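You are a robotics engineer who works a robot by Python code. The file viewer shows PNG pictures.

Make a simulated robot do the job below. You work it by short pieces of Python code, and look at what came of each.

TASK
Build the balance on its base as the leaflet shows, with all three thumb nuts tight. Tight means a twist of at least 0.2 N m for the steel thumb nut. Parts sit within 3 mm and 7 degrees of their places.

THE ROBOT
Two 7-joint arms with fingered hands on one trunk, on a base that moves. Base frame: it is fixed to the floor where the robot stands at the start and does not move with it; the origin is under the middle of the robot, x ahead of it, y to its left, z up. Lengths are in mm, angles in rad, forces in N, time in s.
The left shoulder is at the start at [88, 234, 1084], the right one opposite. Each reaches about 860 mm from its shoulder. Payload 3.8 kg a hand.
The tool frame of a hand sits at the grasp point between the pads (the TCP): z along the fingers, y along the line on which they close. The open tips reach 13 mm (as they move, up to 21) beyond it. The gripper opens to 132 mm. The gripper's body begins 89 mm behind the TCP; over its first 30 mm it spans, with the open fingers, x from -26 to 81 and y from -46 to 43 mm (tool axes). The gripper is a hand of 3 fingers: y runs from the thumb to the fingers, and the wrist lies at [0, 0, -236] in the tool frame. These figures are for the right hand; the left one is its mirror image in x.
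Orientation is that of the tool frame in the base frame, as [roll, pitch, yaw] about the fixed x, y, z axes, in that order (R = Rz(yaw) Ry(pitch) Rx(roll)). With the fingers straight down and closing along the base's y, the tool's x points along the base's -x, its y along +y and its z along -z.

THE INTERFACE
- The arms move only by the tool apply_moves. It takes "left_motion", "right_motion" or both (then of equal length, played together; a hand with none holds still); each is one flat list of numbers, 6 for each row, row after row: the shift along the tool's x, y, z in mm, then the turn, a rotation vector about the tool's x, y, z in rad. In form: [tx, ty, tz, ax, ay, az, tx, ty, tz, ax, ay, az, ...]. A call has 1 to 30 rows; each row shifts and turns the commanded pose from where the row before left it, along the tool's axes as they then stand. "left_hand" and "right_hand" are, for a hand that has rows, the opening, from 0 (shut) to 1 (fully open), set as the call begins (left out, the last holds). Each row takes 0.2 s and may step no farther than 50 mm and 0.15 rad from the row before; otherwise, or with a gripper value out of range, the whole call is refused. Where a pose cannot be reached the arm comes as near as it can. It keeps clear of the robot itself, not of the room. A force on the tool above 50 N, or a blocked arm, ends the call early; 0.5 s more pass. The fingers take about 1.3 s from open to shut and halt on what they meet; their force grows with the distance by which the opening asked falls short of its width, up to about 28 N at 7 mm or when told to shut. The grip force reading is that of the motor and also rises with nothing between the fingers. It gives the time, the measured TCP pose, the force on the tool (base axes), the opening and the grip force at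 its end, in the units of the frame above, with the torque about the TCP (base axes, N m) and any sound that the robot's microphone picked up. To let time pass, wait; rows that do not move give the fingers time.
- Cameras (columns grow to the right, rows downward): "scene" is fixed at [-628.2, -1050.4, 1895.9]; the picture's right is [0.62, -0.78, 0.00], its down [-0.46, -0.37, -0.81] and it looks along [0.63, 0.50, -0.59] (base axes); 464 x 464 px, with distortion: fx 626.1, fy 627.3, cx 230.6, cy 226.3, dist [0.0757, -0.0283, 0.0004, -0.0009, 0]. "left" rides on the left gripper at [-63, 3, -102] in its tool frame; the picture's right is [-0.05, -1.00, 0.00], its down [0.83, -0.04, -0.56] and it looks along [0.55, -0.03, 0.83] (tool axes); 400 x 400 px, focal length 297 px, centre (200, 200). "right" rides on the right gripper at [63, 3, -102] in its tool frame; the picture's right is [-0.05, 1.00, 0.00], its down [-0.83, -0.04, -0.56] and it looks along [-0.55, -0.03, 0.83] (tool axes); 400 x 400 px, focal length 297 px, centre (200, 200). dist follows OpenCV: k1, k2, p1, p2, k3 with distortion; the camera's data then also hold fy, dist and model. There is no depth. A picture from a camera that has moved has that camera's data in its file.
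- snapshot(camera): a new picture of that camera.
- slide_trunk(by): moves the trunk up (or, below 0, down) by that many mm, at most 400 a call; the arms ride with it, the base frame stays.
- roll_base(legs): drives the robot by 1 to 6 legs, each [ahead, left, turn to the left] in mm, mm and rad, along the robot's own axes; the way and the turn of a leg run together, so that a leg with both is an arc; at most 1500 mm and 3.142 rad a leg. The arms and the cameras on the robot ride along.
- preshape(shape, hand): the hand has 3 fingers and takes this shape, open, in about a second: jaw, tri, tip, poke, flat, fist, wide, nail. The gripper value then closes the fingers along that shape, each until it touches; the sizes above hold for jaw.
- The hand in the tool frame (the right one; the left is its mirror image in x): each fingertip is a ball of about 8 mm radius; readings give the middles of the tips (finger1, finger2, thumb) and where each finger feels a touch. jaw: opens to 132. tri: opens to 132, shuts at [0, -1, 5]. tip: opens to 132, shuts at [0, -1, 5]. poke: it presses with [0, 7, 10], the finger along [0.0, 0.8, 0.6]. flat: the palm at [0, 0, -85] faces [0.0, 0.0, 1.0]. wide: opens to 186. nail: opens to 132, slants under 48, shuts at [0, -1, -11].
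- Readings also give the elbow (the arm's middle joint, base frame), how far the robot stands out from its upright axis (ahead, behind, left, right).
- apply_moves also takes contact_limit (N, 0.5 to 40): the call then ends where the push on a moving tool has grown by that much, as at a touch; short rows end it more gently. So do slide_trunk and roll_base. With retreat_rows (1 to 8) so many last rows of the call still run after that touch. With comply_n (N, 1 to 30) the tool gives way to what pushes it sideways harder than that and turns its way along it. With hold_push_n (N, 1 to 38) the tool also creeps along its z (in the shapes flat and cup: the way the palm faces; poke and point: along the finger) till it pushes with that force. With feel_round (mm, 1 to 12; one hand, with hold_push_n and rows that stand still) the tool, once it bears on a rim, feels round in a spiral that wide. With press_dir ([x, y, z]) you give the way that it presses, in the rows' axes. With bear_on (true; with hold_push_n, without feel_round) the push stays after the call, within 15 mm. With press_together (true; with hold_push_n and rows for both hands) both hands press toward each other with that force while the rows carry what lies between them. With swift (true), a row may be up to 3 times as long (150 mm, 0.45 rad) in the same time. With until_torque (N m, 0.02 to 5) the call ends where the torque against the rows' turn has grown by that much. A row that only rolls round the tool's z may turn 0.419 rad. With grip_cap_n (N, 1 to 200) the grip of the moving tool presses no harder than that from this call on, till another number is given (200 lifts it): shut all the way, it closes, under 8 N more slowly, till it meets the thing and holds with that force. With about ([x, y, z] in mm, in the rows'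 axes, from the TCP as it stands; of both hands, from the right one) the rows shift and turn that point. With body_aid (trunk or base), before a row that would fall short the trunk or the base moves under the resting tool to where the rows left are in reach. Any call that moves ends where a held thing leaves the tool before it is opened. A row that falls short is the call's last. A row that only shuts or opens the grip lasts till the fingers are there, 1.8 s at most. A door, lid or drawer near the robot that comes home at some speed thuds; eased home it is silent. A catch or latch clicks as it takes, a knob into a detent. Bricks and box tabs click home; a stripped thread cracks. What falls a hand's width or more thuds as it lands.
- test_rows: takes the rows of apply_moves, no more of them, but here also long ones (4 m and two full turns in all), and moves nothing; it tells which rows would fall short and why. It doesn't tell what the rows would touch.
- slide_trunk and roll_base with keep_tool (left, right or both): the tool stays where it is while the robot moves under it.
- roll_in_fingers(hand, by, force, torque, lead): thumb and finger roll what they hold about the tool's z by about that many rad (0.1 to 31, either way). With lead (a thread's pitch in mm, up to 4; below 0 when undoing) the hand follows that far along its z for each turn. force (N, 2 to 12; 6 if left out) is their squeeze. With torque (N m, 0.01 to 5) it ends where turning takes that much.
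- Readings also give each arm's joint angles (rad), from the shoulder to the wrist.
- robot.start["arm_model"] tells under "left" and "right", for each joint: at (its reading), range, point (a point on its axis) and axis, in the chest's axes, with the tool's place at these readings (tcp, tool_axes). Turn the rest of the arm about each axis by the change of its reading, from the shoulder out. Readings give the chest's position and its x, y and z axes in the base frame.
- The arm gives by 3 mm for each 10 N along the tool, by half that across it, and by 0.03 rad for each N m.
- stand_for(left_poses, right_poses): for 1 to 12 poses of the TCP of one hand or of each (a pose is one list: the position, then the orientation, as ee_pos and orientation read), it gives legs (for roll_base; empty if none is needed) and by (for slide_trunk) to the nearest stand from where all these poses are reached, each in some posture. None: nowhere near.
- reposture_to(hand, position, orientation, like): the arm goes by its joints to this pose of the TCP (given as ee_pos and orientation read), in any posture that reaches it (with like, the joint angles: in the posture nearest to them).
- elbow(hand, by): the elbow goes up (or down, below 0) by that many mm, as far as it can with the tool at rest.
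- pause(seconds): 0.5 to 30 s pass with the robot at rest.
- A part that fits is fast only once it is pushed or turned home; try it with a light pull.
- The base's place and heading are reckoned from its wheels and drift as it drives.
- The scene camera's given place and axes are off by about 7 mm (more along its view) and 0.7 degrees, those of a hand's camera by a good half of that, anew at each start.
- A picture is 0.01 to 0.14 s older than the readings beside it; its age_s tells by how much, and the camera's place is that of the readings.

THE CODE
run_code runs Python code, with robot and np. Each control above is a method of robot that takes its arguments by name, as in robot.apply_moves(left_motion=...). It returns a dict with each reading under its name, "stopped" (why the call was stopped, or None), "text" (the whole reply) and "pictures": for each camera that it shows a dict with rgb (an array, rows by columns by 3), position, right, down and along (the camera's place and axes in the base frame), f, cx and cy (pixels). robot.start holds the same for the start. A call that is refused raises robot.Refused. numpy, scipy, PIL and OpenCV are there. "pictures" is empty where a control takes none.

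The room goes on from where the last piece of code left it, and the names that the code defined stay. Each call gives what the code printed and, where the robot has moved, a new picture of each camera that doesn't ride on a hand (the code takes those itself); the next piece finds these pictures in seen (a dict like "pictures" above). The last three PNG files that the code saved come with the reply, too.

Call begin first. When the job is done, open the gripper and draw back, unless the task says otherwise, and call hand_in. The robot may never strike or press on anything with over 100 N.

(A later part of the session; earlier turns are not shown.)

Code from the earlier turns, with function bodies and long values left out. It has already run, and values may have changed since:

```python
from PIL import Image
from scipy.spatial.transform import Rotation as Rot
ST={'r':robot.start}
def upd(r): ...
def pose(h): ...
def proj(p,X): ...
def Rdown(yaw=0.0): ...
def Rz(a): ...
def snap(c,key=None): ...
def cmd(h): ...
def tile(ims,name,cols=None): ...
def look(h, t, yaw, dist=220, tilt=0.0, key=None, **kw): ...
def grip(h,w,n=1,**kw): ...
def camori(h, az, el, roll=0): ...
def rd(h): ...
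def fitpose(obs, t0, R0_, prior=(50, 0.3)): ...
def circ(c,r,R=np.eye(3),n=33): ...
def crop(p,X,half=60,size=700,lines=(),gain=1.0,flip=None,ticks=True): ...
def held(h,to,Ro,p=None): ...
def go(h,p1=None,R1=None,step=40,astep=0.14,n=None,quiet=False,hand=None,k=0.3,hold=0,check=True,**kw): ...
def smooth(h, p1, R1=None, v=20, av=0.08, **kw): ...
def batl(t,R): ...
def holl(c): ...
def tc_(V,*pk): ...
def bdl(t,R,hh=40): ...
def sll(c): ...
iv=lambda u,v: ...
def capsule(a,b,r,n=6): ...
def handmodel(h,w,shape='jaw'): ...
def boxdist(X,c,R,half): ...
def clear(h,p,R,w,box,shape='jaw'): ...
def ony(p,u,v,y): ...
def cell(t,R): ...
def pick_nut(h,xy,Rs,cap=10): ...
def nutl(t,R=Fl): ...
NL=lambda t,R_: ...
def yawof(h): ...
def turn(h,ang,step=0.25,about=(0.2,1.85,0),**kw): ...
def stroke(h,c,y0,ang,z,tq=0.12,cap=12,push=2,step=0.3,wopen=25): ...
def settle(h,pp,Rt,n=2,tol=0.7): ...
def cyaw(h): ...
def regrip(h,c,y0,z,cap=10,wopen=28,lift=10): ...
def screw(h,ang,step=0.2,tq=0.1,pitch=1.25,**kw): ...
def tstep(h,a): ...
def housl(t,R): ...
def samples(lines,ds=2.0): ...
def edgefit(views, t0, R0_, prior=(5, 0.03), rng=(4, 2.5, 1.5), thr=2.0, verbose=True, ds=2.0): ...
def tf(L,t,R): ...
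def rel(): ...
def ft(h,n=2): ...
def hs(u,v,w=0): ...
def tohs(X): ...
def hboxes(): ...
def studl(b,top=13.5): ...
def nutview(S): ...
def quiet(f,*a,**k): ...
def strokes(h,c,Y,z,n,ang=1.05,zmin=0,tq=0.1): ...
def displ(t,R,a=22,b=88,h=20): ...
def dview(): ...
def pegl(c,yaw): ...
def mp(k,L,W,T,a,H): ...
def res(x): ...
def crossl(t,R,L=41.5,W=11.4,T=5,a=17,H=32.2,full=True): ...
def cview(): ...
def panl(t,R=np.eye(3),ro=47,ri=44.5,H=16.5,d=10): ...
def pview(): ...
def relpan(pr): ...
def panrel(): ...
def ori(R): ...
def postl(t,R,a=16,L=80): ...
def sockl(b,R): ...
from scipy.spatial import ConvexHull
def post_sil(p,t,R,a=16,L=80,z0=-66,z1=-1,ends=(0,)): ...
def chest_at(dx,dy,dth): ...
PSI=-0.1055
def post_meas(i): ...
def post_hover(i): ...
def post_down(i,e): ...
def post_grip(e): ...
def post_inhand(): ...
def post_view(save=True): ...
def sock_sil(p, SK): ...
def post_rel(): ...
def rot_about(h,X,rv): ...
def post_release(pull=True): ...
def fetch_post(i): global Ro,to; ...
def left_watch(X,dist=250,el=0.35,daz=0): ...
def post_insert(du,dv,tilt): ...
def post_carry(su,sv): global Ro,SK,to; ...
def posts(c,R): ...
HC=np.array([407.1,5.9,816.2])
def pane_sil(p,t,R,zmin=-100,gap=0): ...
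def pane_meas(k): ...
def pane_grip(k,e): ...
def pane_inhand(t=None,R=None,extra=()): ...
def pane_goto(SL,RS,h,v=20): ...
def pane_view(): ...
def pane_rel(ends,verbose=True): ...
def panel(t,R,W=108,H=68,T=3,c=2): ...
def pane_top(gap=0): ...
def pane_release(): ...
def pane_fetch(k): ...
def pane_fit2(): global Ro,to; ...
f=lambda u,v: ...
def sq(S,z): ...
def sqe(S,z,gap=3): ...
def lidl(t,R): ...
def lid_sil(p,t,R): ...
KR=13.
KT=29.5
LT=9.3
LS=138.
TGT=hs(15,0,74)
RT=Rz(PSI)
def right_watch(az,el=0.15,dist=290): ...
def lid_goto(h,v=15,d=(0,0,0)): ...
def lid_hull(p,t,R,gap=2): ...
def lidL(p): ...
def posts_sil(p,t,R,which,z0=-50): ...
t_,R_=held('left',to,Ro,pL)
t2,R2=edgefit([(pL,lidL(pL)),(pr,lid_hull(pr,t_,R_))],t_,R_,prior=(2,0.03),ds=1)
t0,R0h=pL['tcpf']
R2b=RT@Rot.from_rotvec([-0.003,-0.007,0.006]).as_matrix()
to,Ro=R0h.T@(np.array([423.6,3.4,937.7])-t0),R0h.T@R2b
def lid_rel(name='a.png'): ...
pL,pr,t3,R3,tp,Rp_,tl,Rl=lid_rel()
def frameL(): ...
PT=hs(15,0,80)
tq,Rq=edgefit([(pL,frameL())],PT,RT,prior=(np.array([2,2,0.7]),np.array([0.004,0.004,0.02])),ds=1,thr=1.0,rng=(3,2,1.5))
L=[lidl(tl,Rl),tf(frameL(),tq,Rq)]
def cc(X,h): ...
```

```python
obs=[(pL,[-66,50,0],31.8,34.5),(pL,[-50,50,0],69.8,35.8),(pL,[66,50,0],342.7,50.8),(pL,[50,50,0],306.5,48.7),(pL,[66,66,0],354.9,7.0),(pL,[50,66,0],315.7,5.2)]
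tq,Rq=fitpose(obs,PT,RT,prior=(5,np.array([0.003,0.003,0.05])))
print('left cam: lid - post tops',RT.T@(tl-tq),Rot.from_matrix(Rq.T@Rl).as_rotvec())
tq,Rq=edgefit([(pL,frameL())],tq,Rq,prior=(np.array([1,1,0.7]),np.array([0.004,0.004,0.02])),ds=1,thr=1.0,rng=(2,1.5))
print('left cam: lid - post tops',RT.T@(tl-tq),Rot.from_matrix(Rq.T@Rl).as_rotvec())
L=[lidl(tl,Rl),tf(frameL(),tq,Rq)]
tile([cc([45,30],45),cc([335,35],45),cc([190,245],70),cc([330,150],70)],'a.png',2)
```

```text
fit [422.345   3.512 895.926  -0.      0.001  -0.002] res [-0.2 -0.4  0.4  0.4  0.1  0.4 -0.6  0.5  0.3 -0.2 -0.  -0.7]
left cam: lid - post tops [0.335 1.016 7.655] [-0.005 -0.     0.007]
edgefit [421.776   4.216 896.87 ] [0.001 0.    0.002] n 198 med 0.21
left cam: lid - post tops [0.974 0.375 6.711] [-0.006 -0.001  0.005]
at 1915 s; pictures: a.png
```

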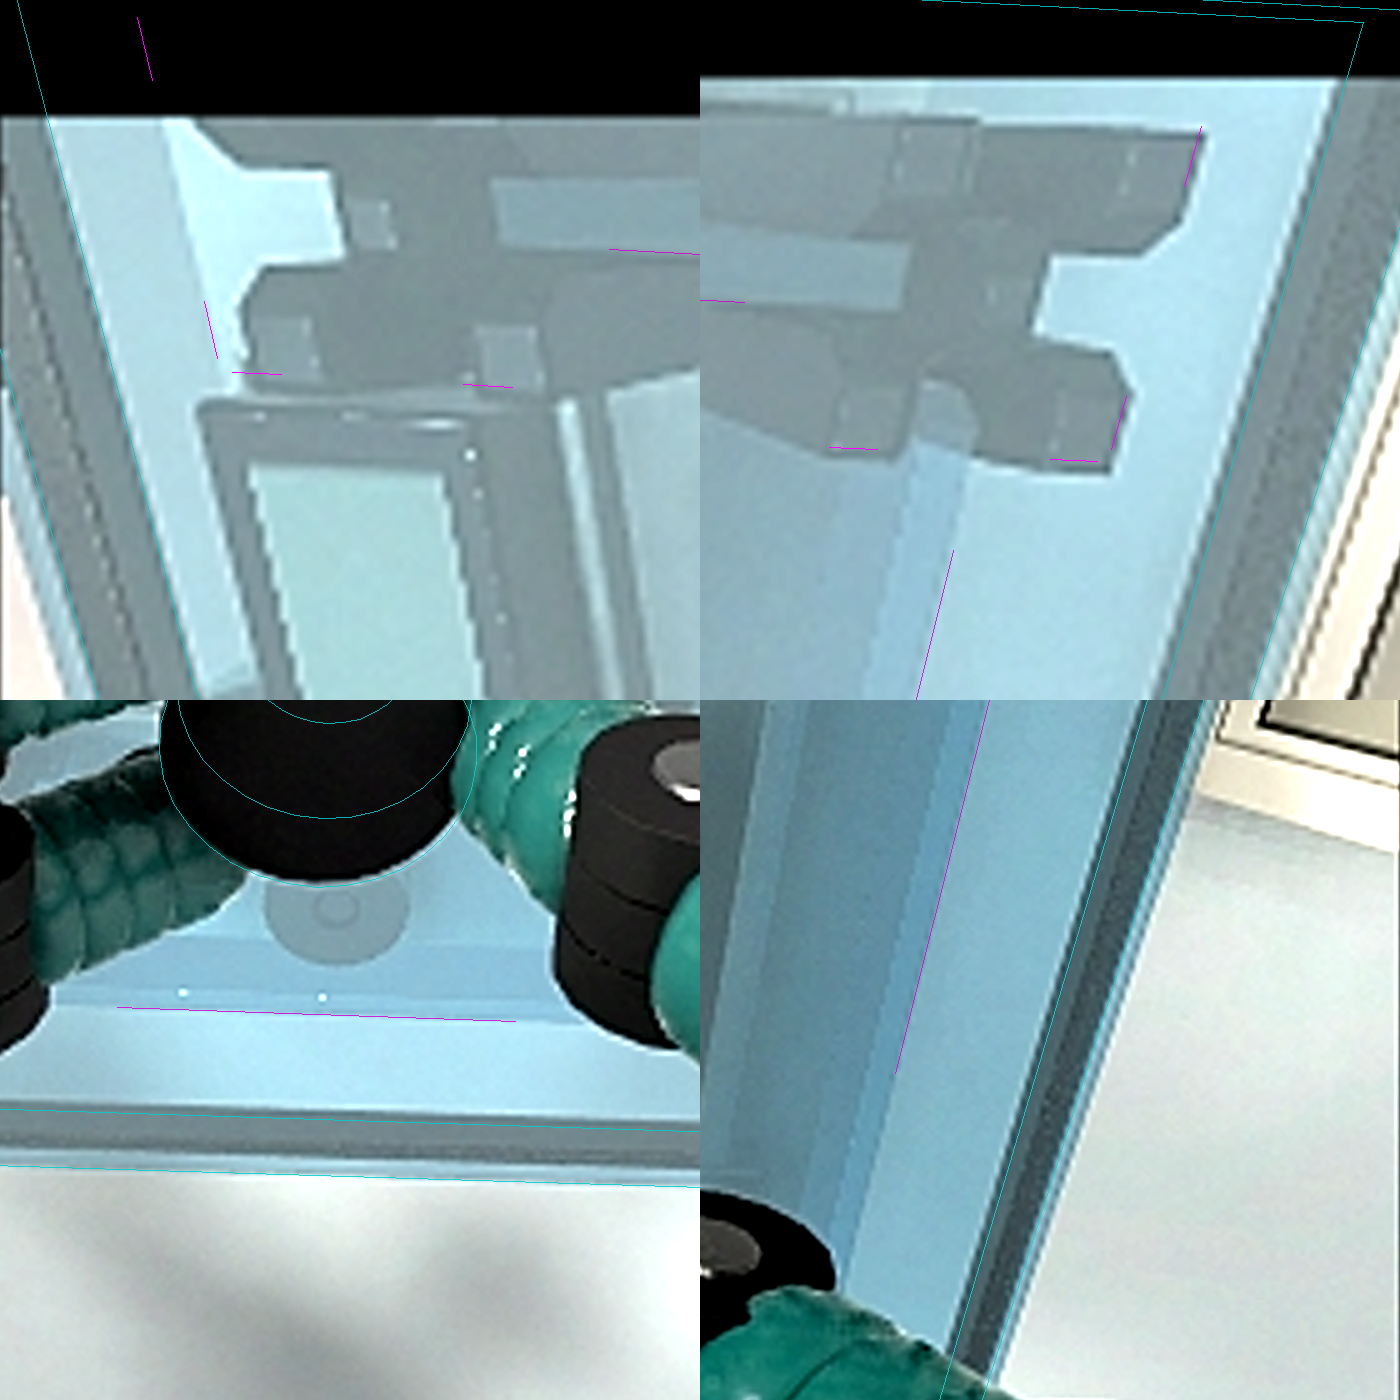

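```python
p0,R0_=cmd('left'); z0=pose('left')[0][2]
go('left',p0+RT@[0,-0.4,-4],Rz(-0.007)@Rot.from_rotvec(RT@[0.004,0,0]).as_matrix()@R0_,step=2,k=0,quiet=True,hold=1)
pL,pr,t3,R3,tp,Rp_,tl,Rl=lid_rel('b.png')
r=go('left',cmd('left')[0]+[0,0,-13],step=1,contact_limit=2,k=0,quiet=True); print(r.get('stopped')); rd('left'); print('went',z0-pose('left')[0][2])
pL,pr,t3,R3,tp,Rp_,tl,Rl=lid_rel()
```

```text
edgefit [420.314   1.373 900.12 ] [-0.009  0.004  0.024] n 347 med 0.18
edgefit [422.041   2.511 895.556] [-0.004  0.003  0.003] n 355 med 0.38
right cam: lid - post tops [-1.597 -1.313  4.564] [-0.003 -0.002  0.013]
edgefit [422.115   4.662 900.415] [ 0.001 -0.002  0.007] n 260 med 0.18
left pos [424.9, 3.9, 916.6] ori [3.138, 0.005, -1.694] F [0.2, -0.2, 0.3] T [-0.05, 0.01, 0.01] w 16.5 gf 17.8
STOPPED: stopped in row 13 (left hand): the force on the tool changed by as much as was asked; the commanded pose now lies on the row's line, as far along as the tool got
stopped in row 13 (left hand): the force on the tool changed by as much as was asked; the commanded pose now lies on the row's line, as far along as the tool got
tips [[-11.9, 15.7, 4.6], [12.0, 16.1, 4.9], [0.0, -17.1, 5.4]] touch [[-8.1, 12.1, 5.0], [7.6, 11.2, 5.3], [-0.8, -11.0, 3.9]] w 16.5 gf 17.8 F [0.2, -0.2, 0.3] T [-0.05, 0.01, 0.01] pos [424.9, 3.9, 916.6]
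  > stopped in row 13 (left hand): the force on the tool changed by as much as was asked; the commanded pose now lies on the row's line, as far along as the tool got
went 15.799999999999955
edgefit [421.5     0.711 890.321] [0.004 0.002 0.011] n 341 med 0.27
edgefit [422.037   2.558 895.962] [ 0.001 -0.     0.001] n 297 med 0.36
right cam: lid - post tops [-0.34  -1.892 -5.64 ] [0.003 0.001 0.001]
edgefit [422.386   4.54  887.929] [0.006 0.    0.009] n 264 med 0.13
at 1919 s; pictures: scene, b.png, a.png
```

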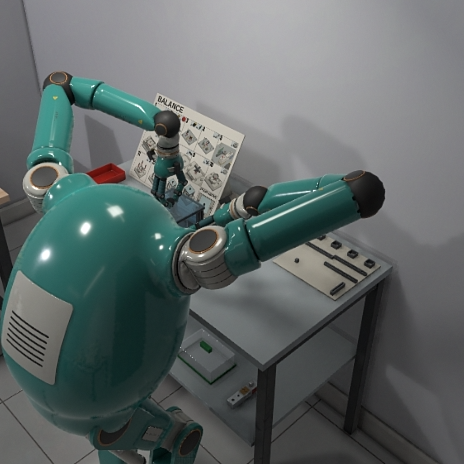

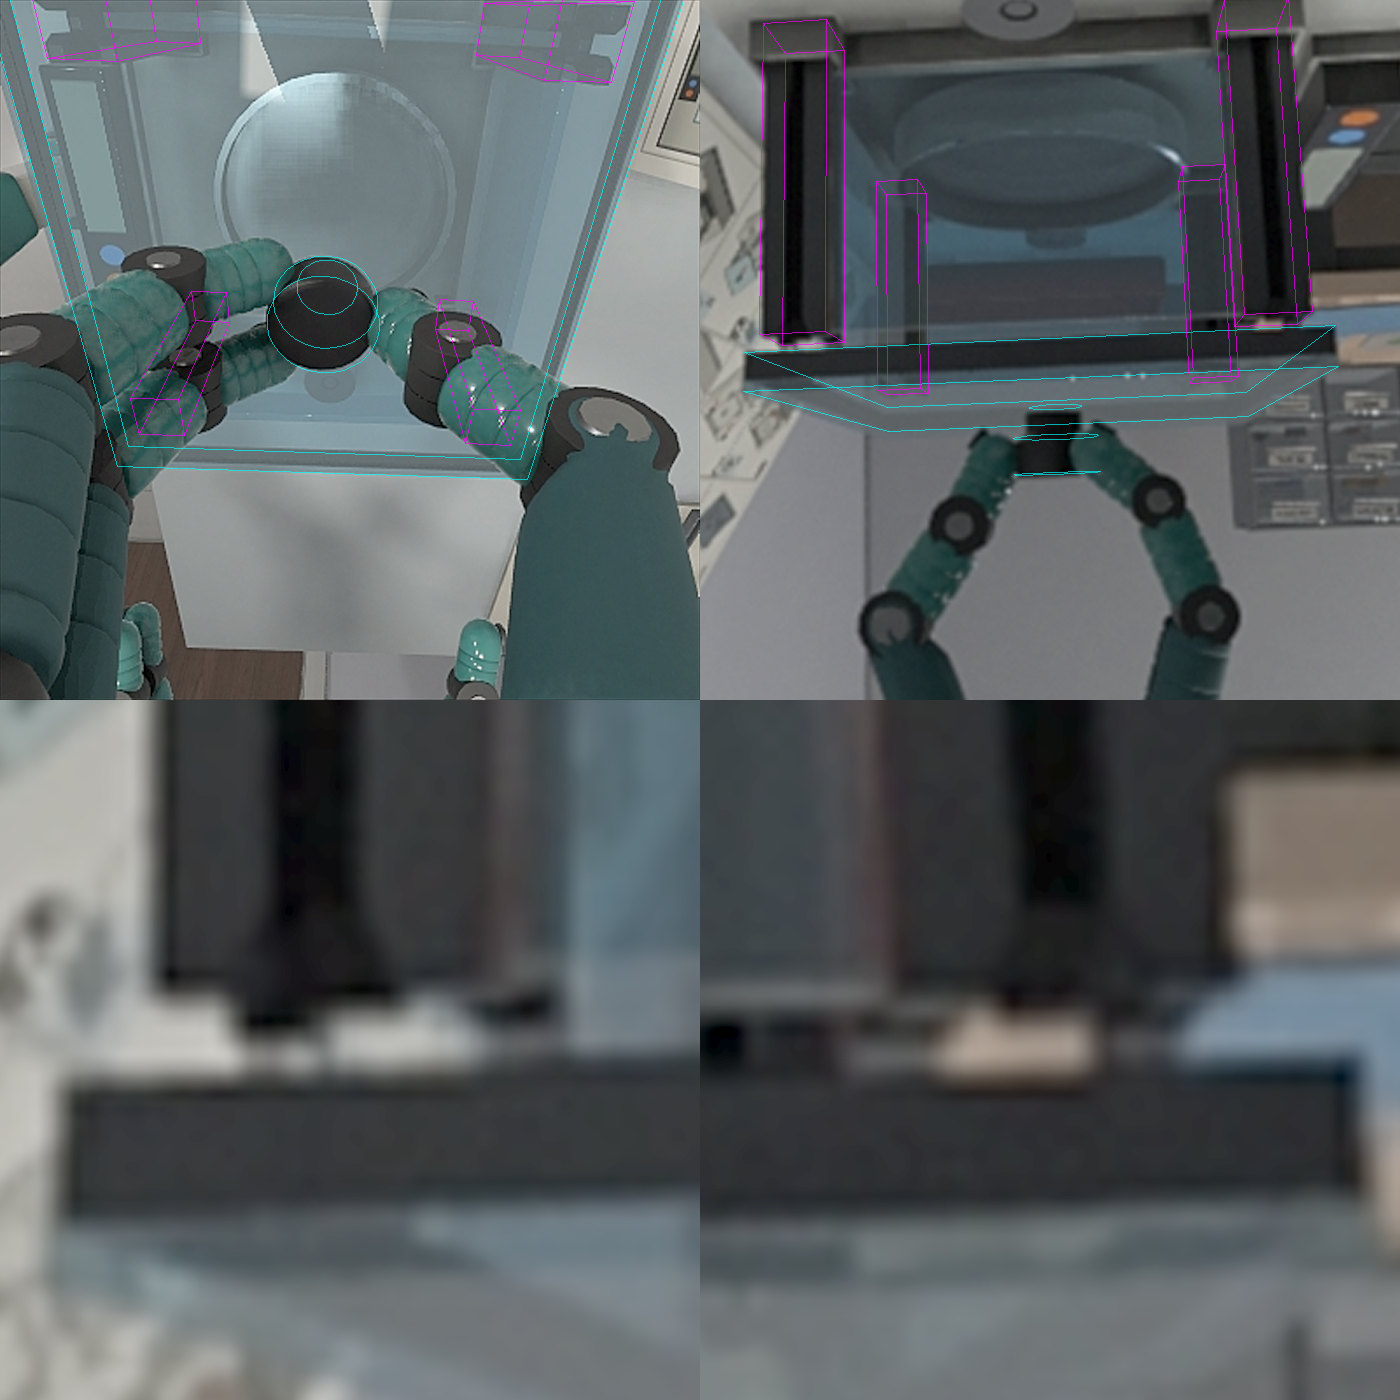

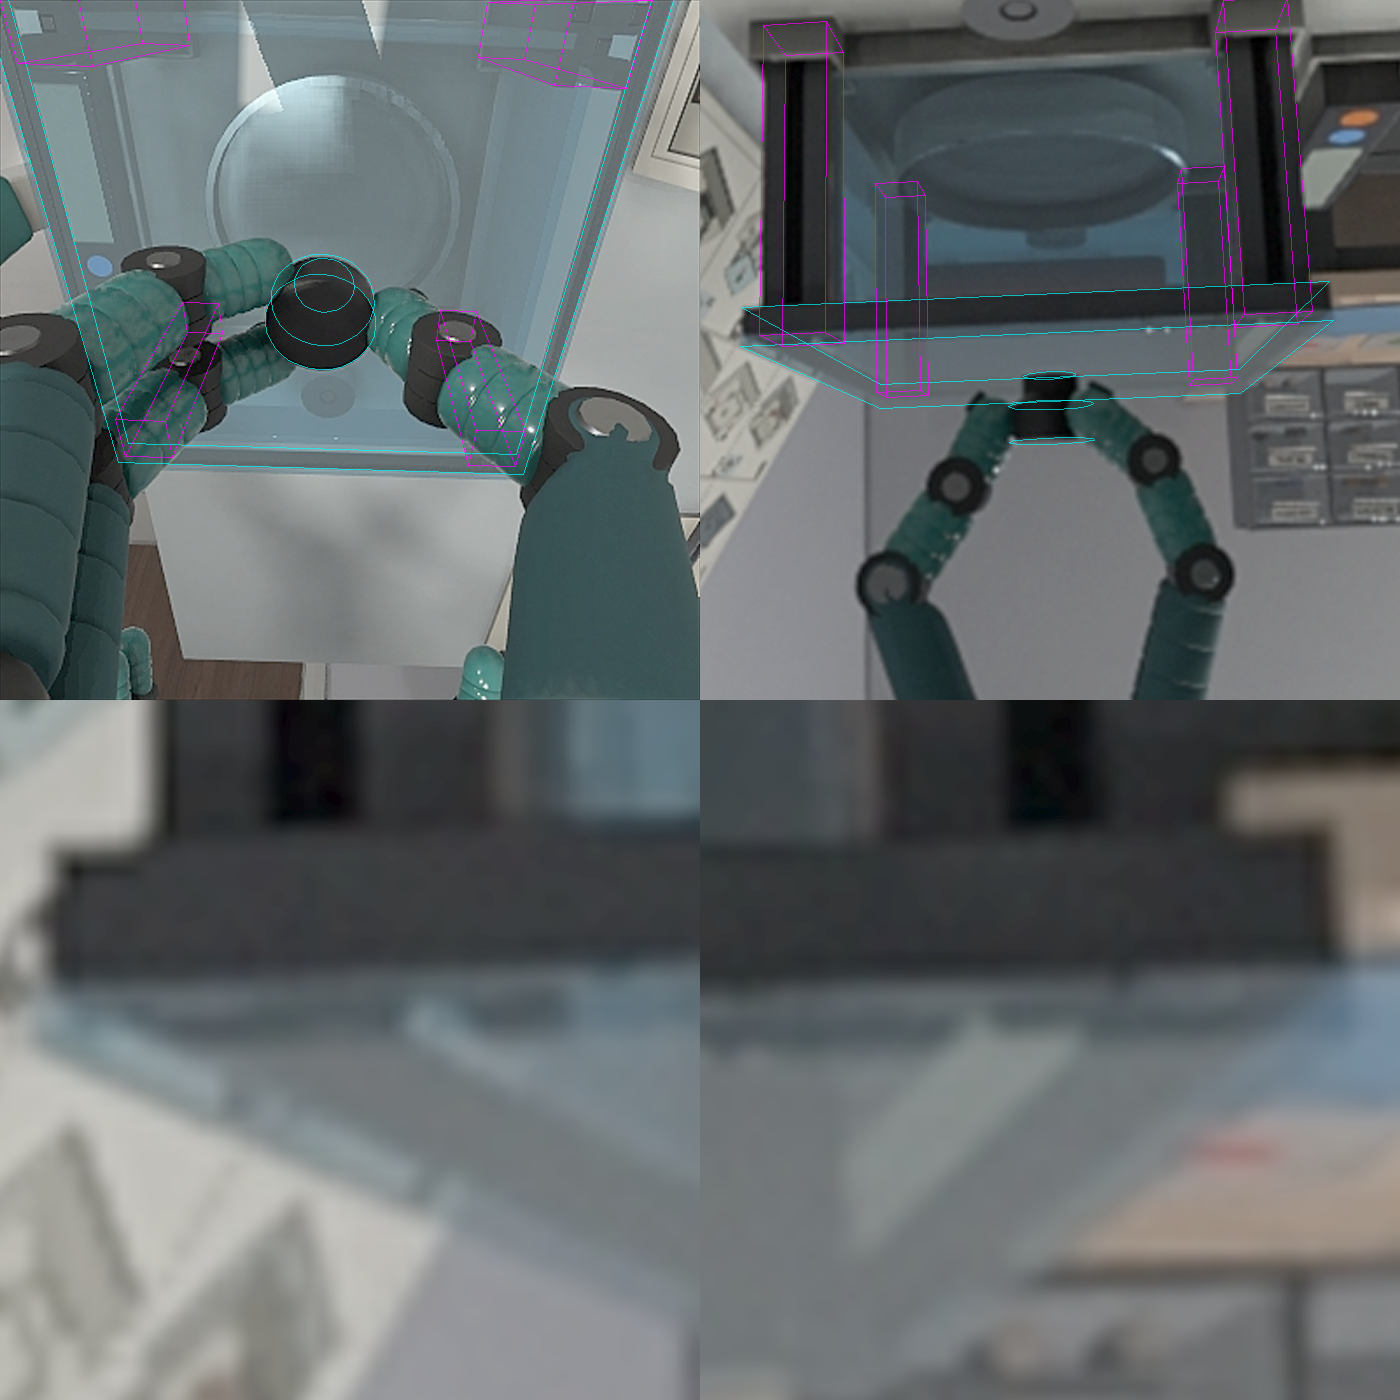

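```python
grip('left',46,n=4); rd('left')
go('left',cmd('left')[0]+[0,0,30],step=4,quiet=True,k=0); rd('left')
smooth('left',cmd('left')[0]+[0,20,50],v=15)
grip('left',132,n=2,grip_cap_n=200)
pL=snap('left'); pr=snap('right')
t3,R3=edgefit([(pr,lid_hull(pr,TGT,RT))],TGT,RT,prior=(2,np.array([0.01,0.02,0.01])),ds=1)
L=[lidl(TGT,RT),posts(HC,RT)]
tile([crop(pL,[200,200],200,lines=L,gain=1.4),crop(pr,hs(15,0,60),115,gain=1.3)],'a.png')
```

```text
tips [[-12.1, 31.7, 5.0], [11.7, 31.2, 6.1], [-0.2, -31.9, 3.9]] touch None w 45.2 gf 0.0 F [0.1, 0.2, 0.1] T [-0.05, 0.01, -0.01] pos [424.9, 3.9, 916.5]
tips [[-12.1, 31.7, 5.0], [11.7, 31.2, 6.1], [-0.2, -31.9, 3.9]] touch None w 45.2 gf 0.1 F [-0.3, -0.6, -1.2] T [-0.02, 0.03, 0.01] pos [424.9, 3.5, 947.9]
left pos [423.2, 22.2, 996.9] ori [3.139, 0.005, -1.694] F [1.0, -0.2, -0.6] T [0.01, -0.03, -0.03] w 45.1 gf 0.0
edgefit [421.268   0.535 890.324] [ 0.004 -0.     0.006] n 349 med 0.28
at 1926 s; pictures: scene, a.png
```

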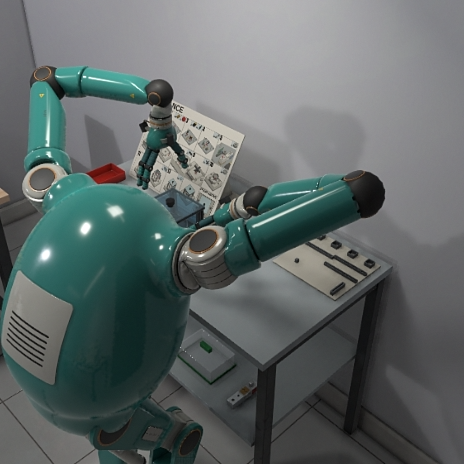

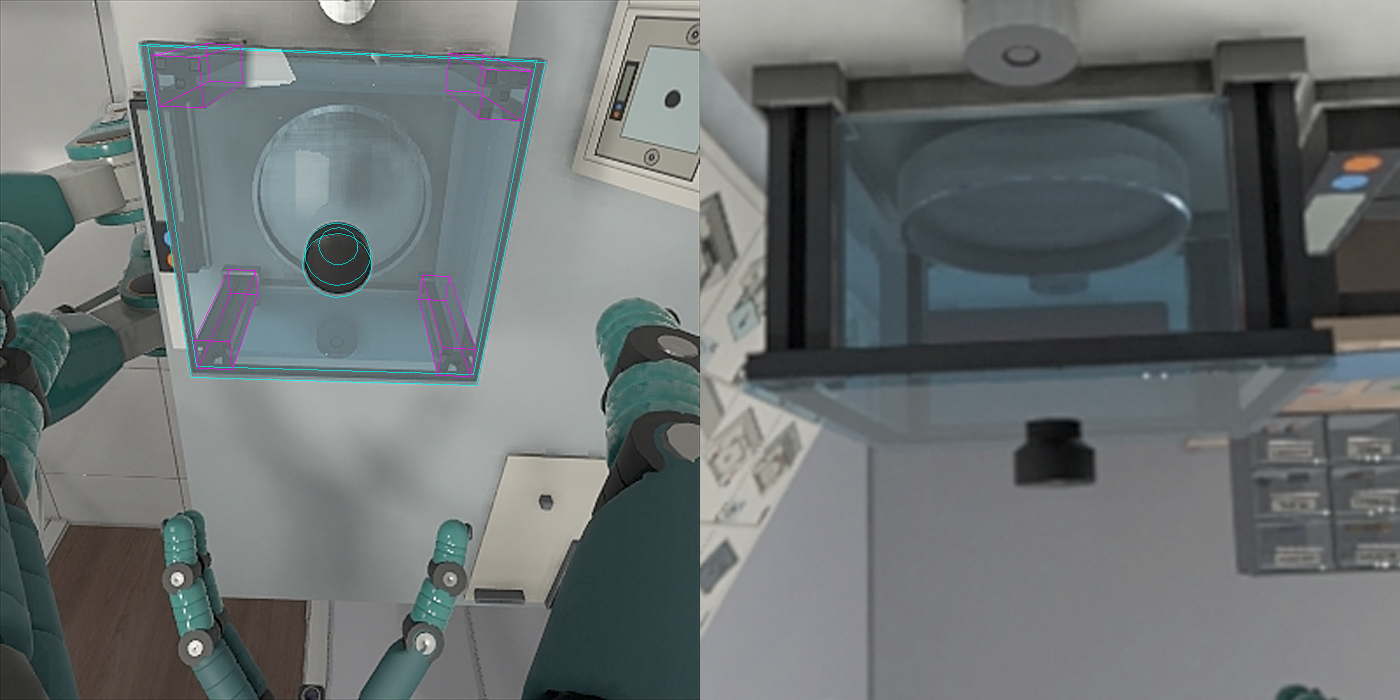

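```python
smooth('left',[420,200,1000],Rdown(PSI+np.pi/2),v=20)
left_watch(hs(15,30,55),dist=290,el=0.2)
pL=snap('left')
t4,R4=edgefit([(pL,lid_hull(pL,TGT,RT))],TGT,RT,prior=(2,np.array([0.01,0.02,0.01])),ds=1)
tp4,Rp4=edgefit([(pL,[l for l in posts_sil(pL,hs(15,0,80),RT,[(1,1),(-1,1)],z0=-60) if l[0][2]<-5])],hs(15,0,80),RT,prior=(np.array([3,3,0.5]),0.005),ds=1)
print('lid - posts',RT.T@(t4-tp4),Rot.from_matrix(Rp4.T@R4).as_rotvec())
smooth('right',[400,-260,1000],Rdown(1.0),v=20,av=0.1)
pr=look('right',hs(0,0,20),1.0,dist=380,tilt=0.0)
tile([crop(pL,hs(15,30,35),130,gain=1.3).rotate(180),crop(pr,[200,200],200,gain=1.3).rotate(180)],'a.png')
```

```text
left pos [418.4, 199.0, 1002.5] ori [-3.141, 0.003, -1.675] F [0.0, 0.1, -0.6] T [0.01, 0.02, 0.04] w 130.9 gf 0.0
left to [437.782 201.268 900.868] leaflet 131.7 balance 99.2
left pos [436.7, 201.5, 900.9] ori [3.141, -0.779, -1.672] F [0.0, -0.3, -0.1] T [0.06, -0.03, 0.0] w 130.9 gf 0.1
edgefit [421.521   6.325 888.792] [ 0.01   0.014 -0.018] n 371 med 0.24
edgefit [421.875   4.155 896.2  ] [-0.001 -0.002 -0.001] n 207 med 0.1
lid - posts [-0.581  2.121 -7.408] [ 0.009  0.016 -0.018]
right pos [400.1, -259.2, 1000.7] ori [-3.141, -0.002, -2.141] F [-1.0, -0.3, 0.5] T [0.01, -0.01, -0.03] w 131.6 gf 0.0
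at 1938 s; pictures: scene, a.png
```

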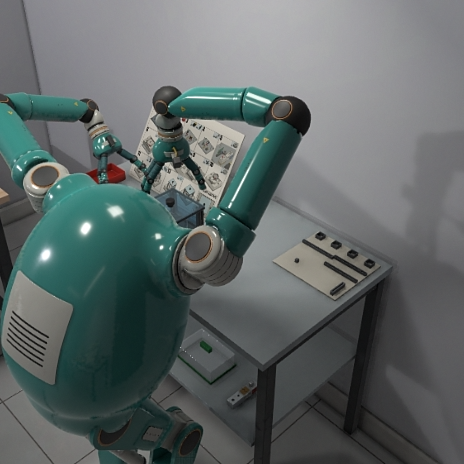

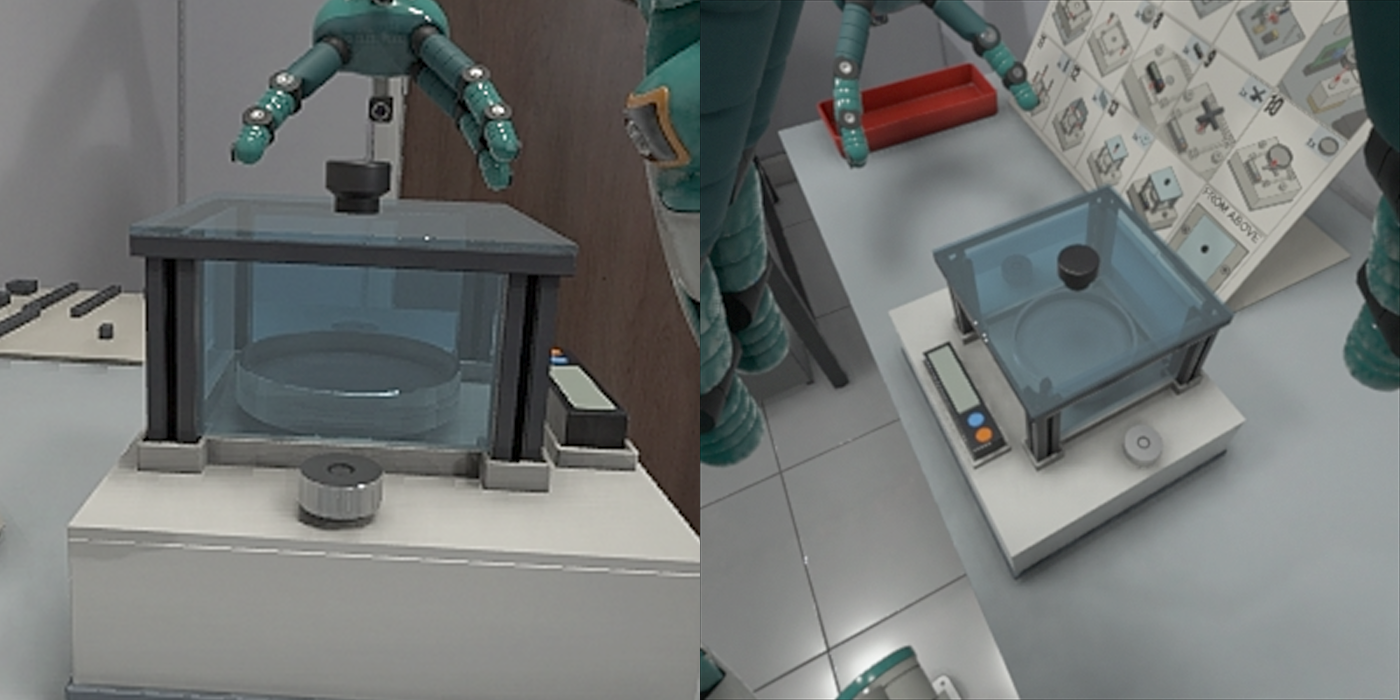

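```python
smooth('right',[380,-380,1020],Rdown(0.8),v=25,av=0.1)
smooth('left',[390,260,1010],camori('left',-np.pi/2+PSI+0.1,0.6),v=20,av=0.1)
r=upd(robot.pause(seconds=2)); ST['last']=r; rd('left'); rd('right')
pL=snap('left'); pr=snap('right')
tile([crop(pL,hs(15,0,30),120,lines=[lidl(TGT,RT)],gain=1.3).rotate(180),crop(pr,[200,200],200,gain=1.3).rotate(180)],'a.png')
```

```text
right pos [382.2, -379.9, 1020.4] ori [3.14, 0.003, -2.338] F [-0.1, -0.6, -0.2] T [-0.01, 0.01, 0.01] w 131.6 gf 0.1
left pos [390.3, 259.5, 1009.4] ori [-3.139, -0.382, -1.571] F [0.0, -0.6, 0.9] T [-0.02, 0.03, 0.0] w 130.9 gf 0.1
tips [[-11.2, 74.1, 4.6], [11.6, 74.5, 4.9], [-0.2, -75.3, 4.0]] touch None w 130.9 gf 0.0 F [-0.1, 0.4, 0.8] T [0.02, 0.0, -0.02] pos [390.2, 259.5, 1009.4]
tips [[11.8, 74.3, 5.2], [-12.0, 74.4, 5.5], [-0.1, -74.7, 4.2]] touch None w 131.6 gf 0.2 F [0.4, 0.6, 0.7] T [-0.01, -0.02, -0.02] pos [382.2, -379.6, 1020.5]
at 1947 s; pictures: scene, a.png
```

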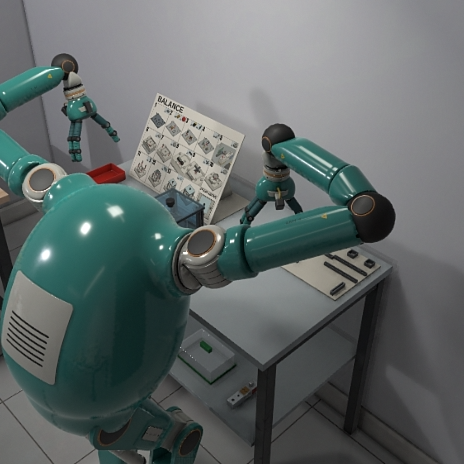

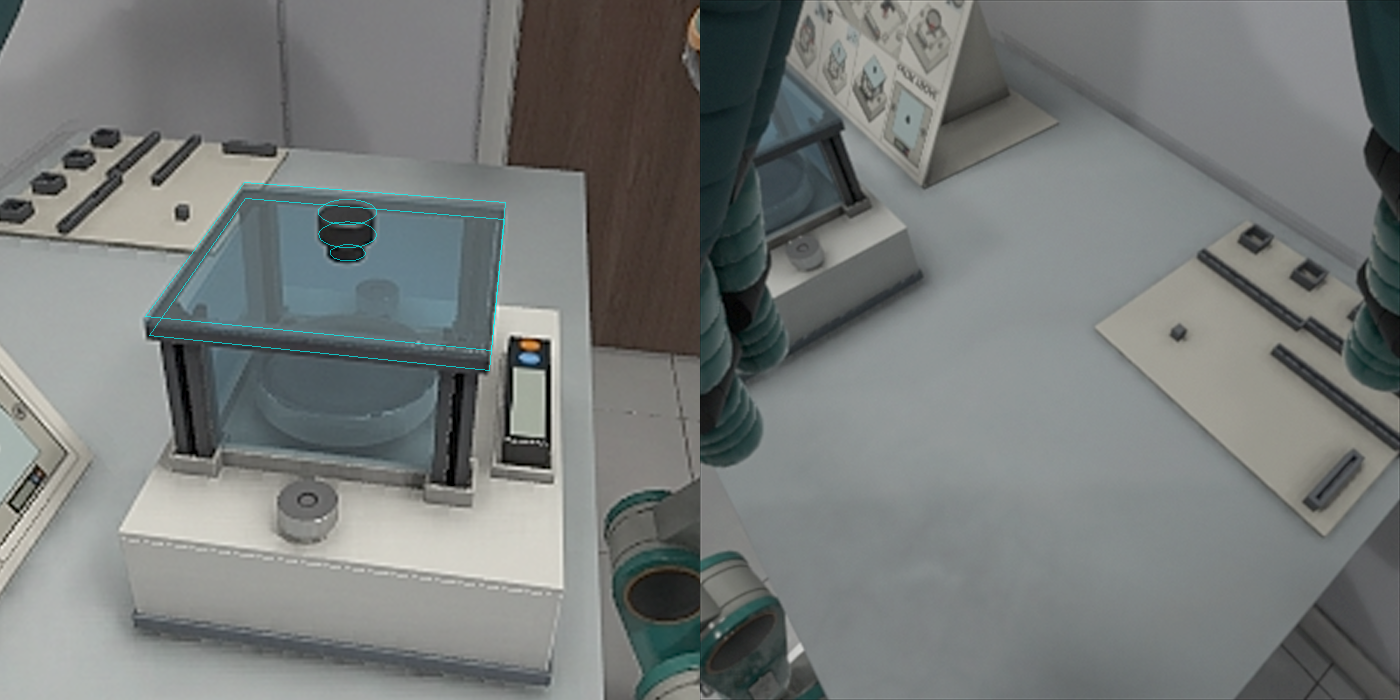

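Request:
hand_in()

```text
Handed in.
```

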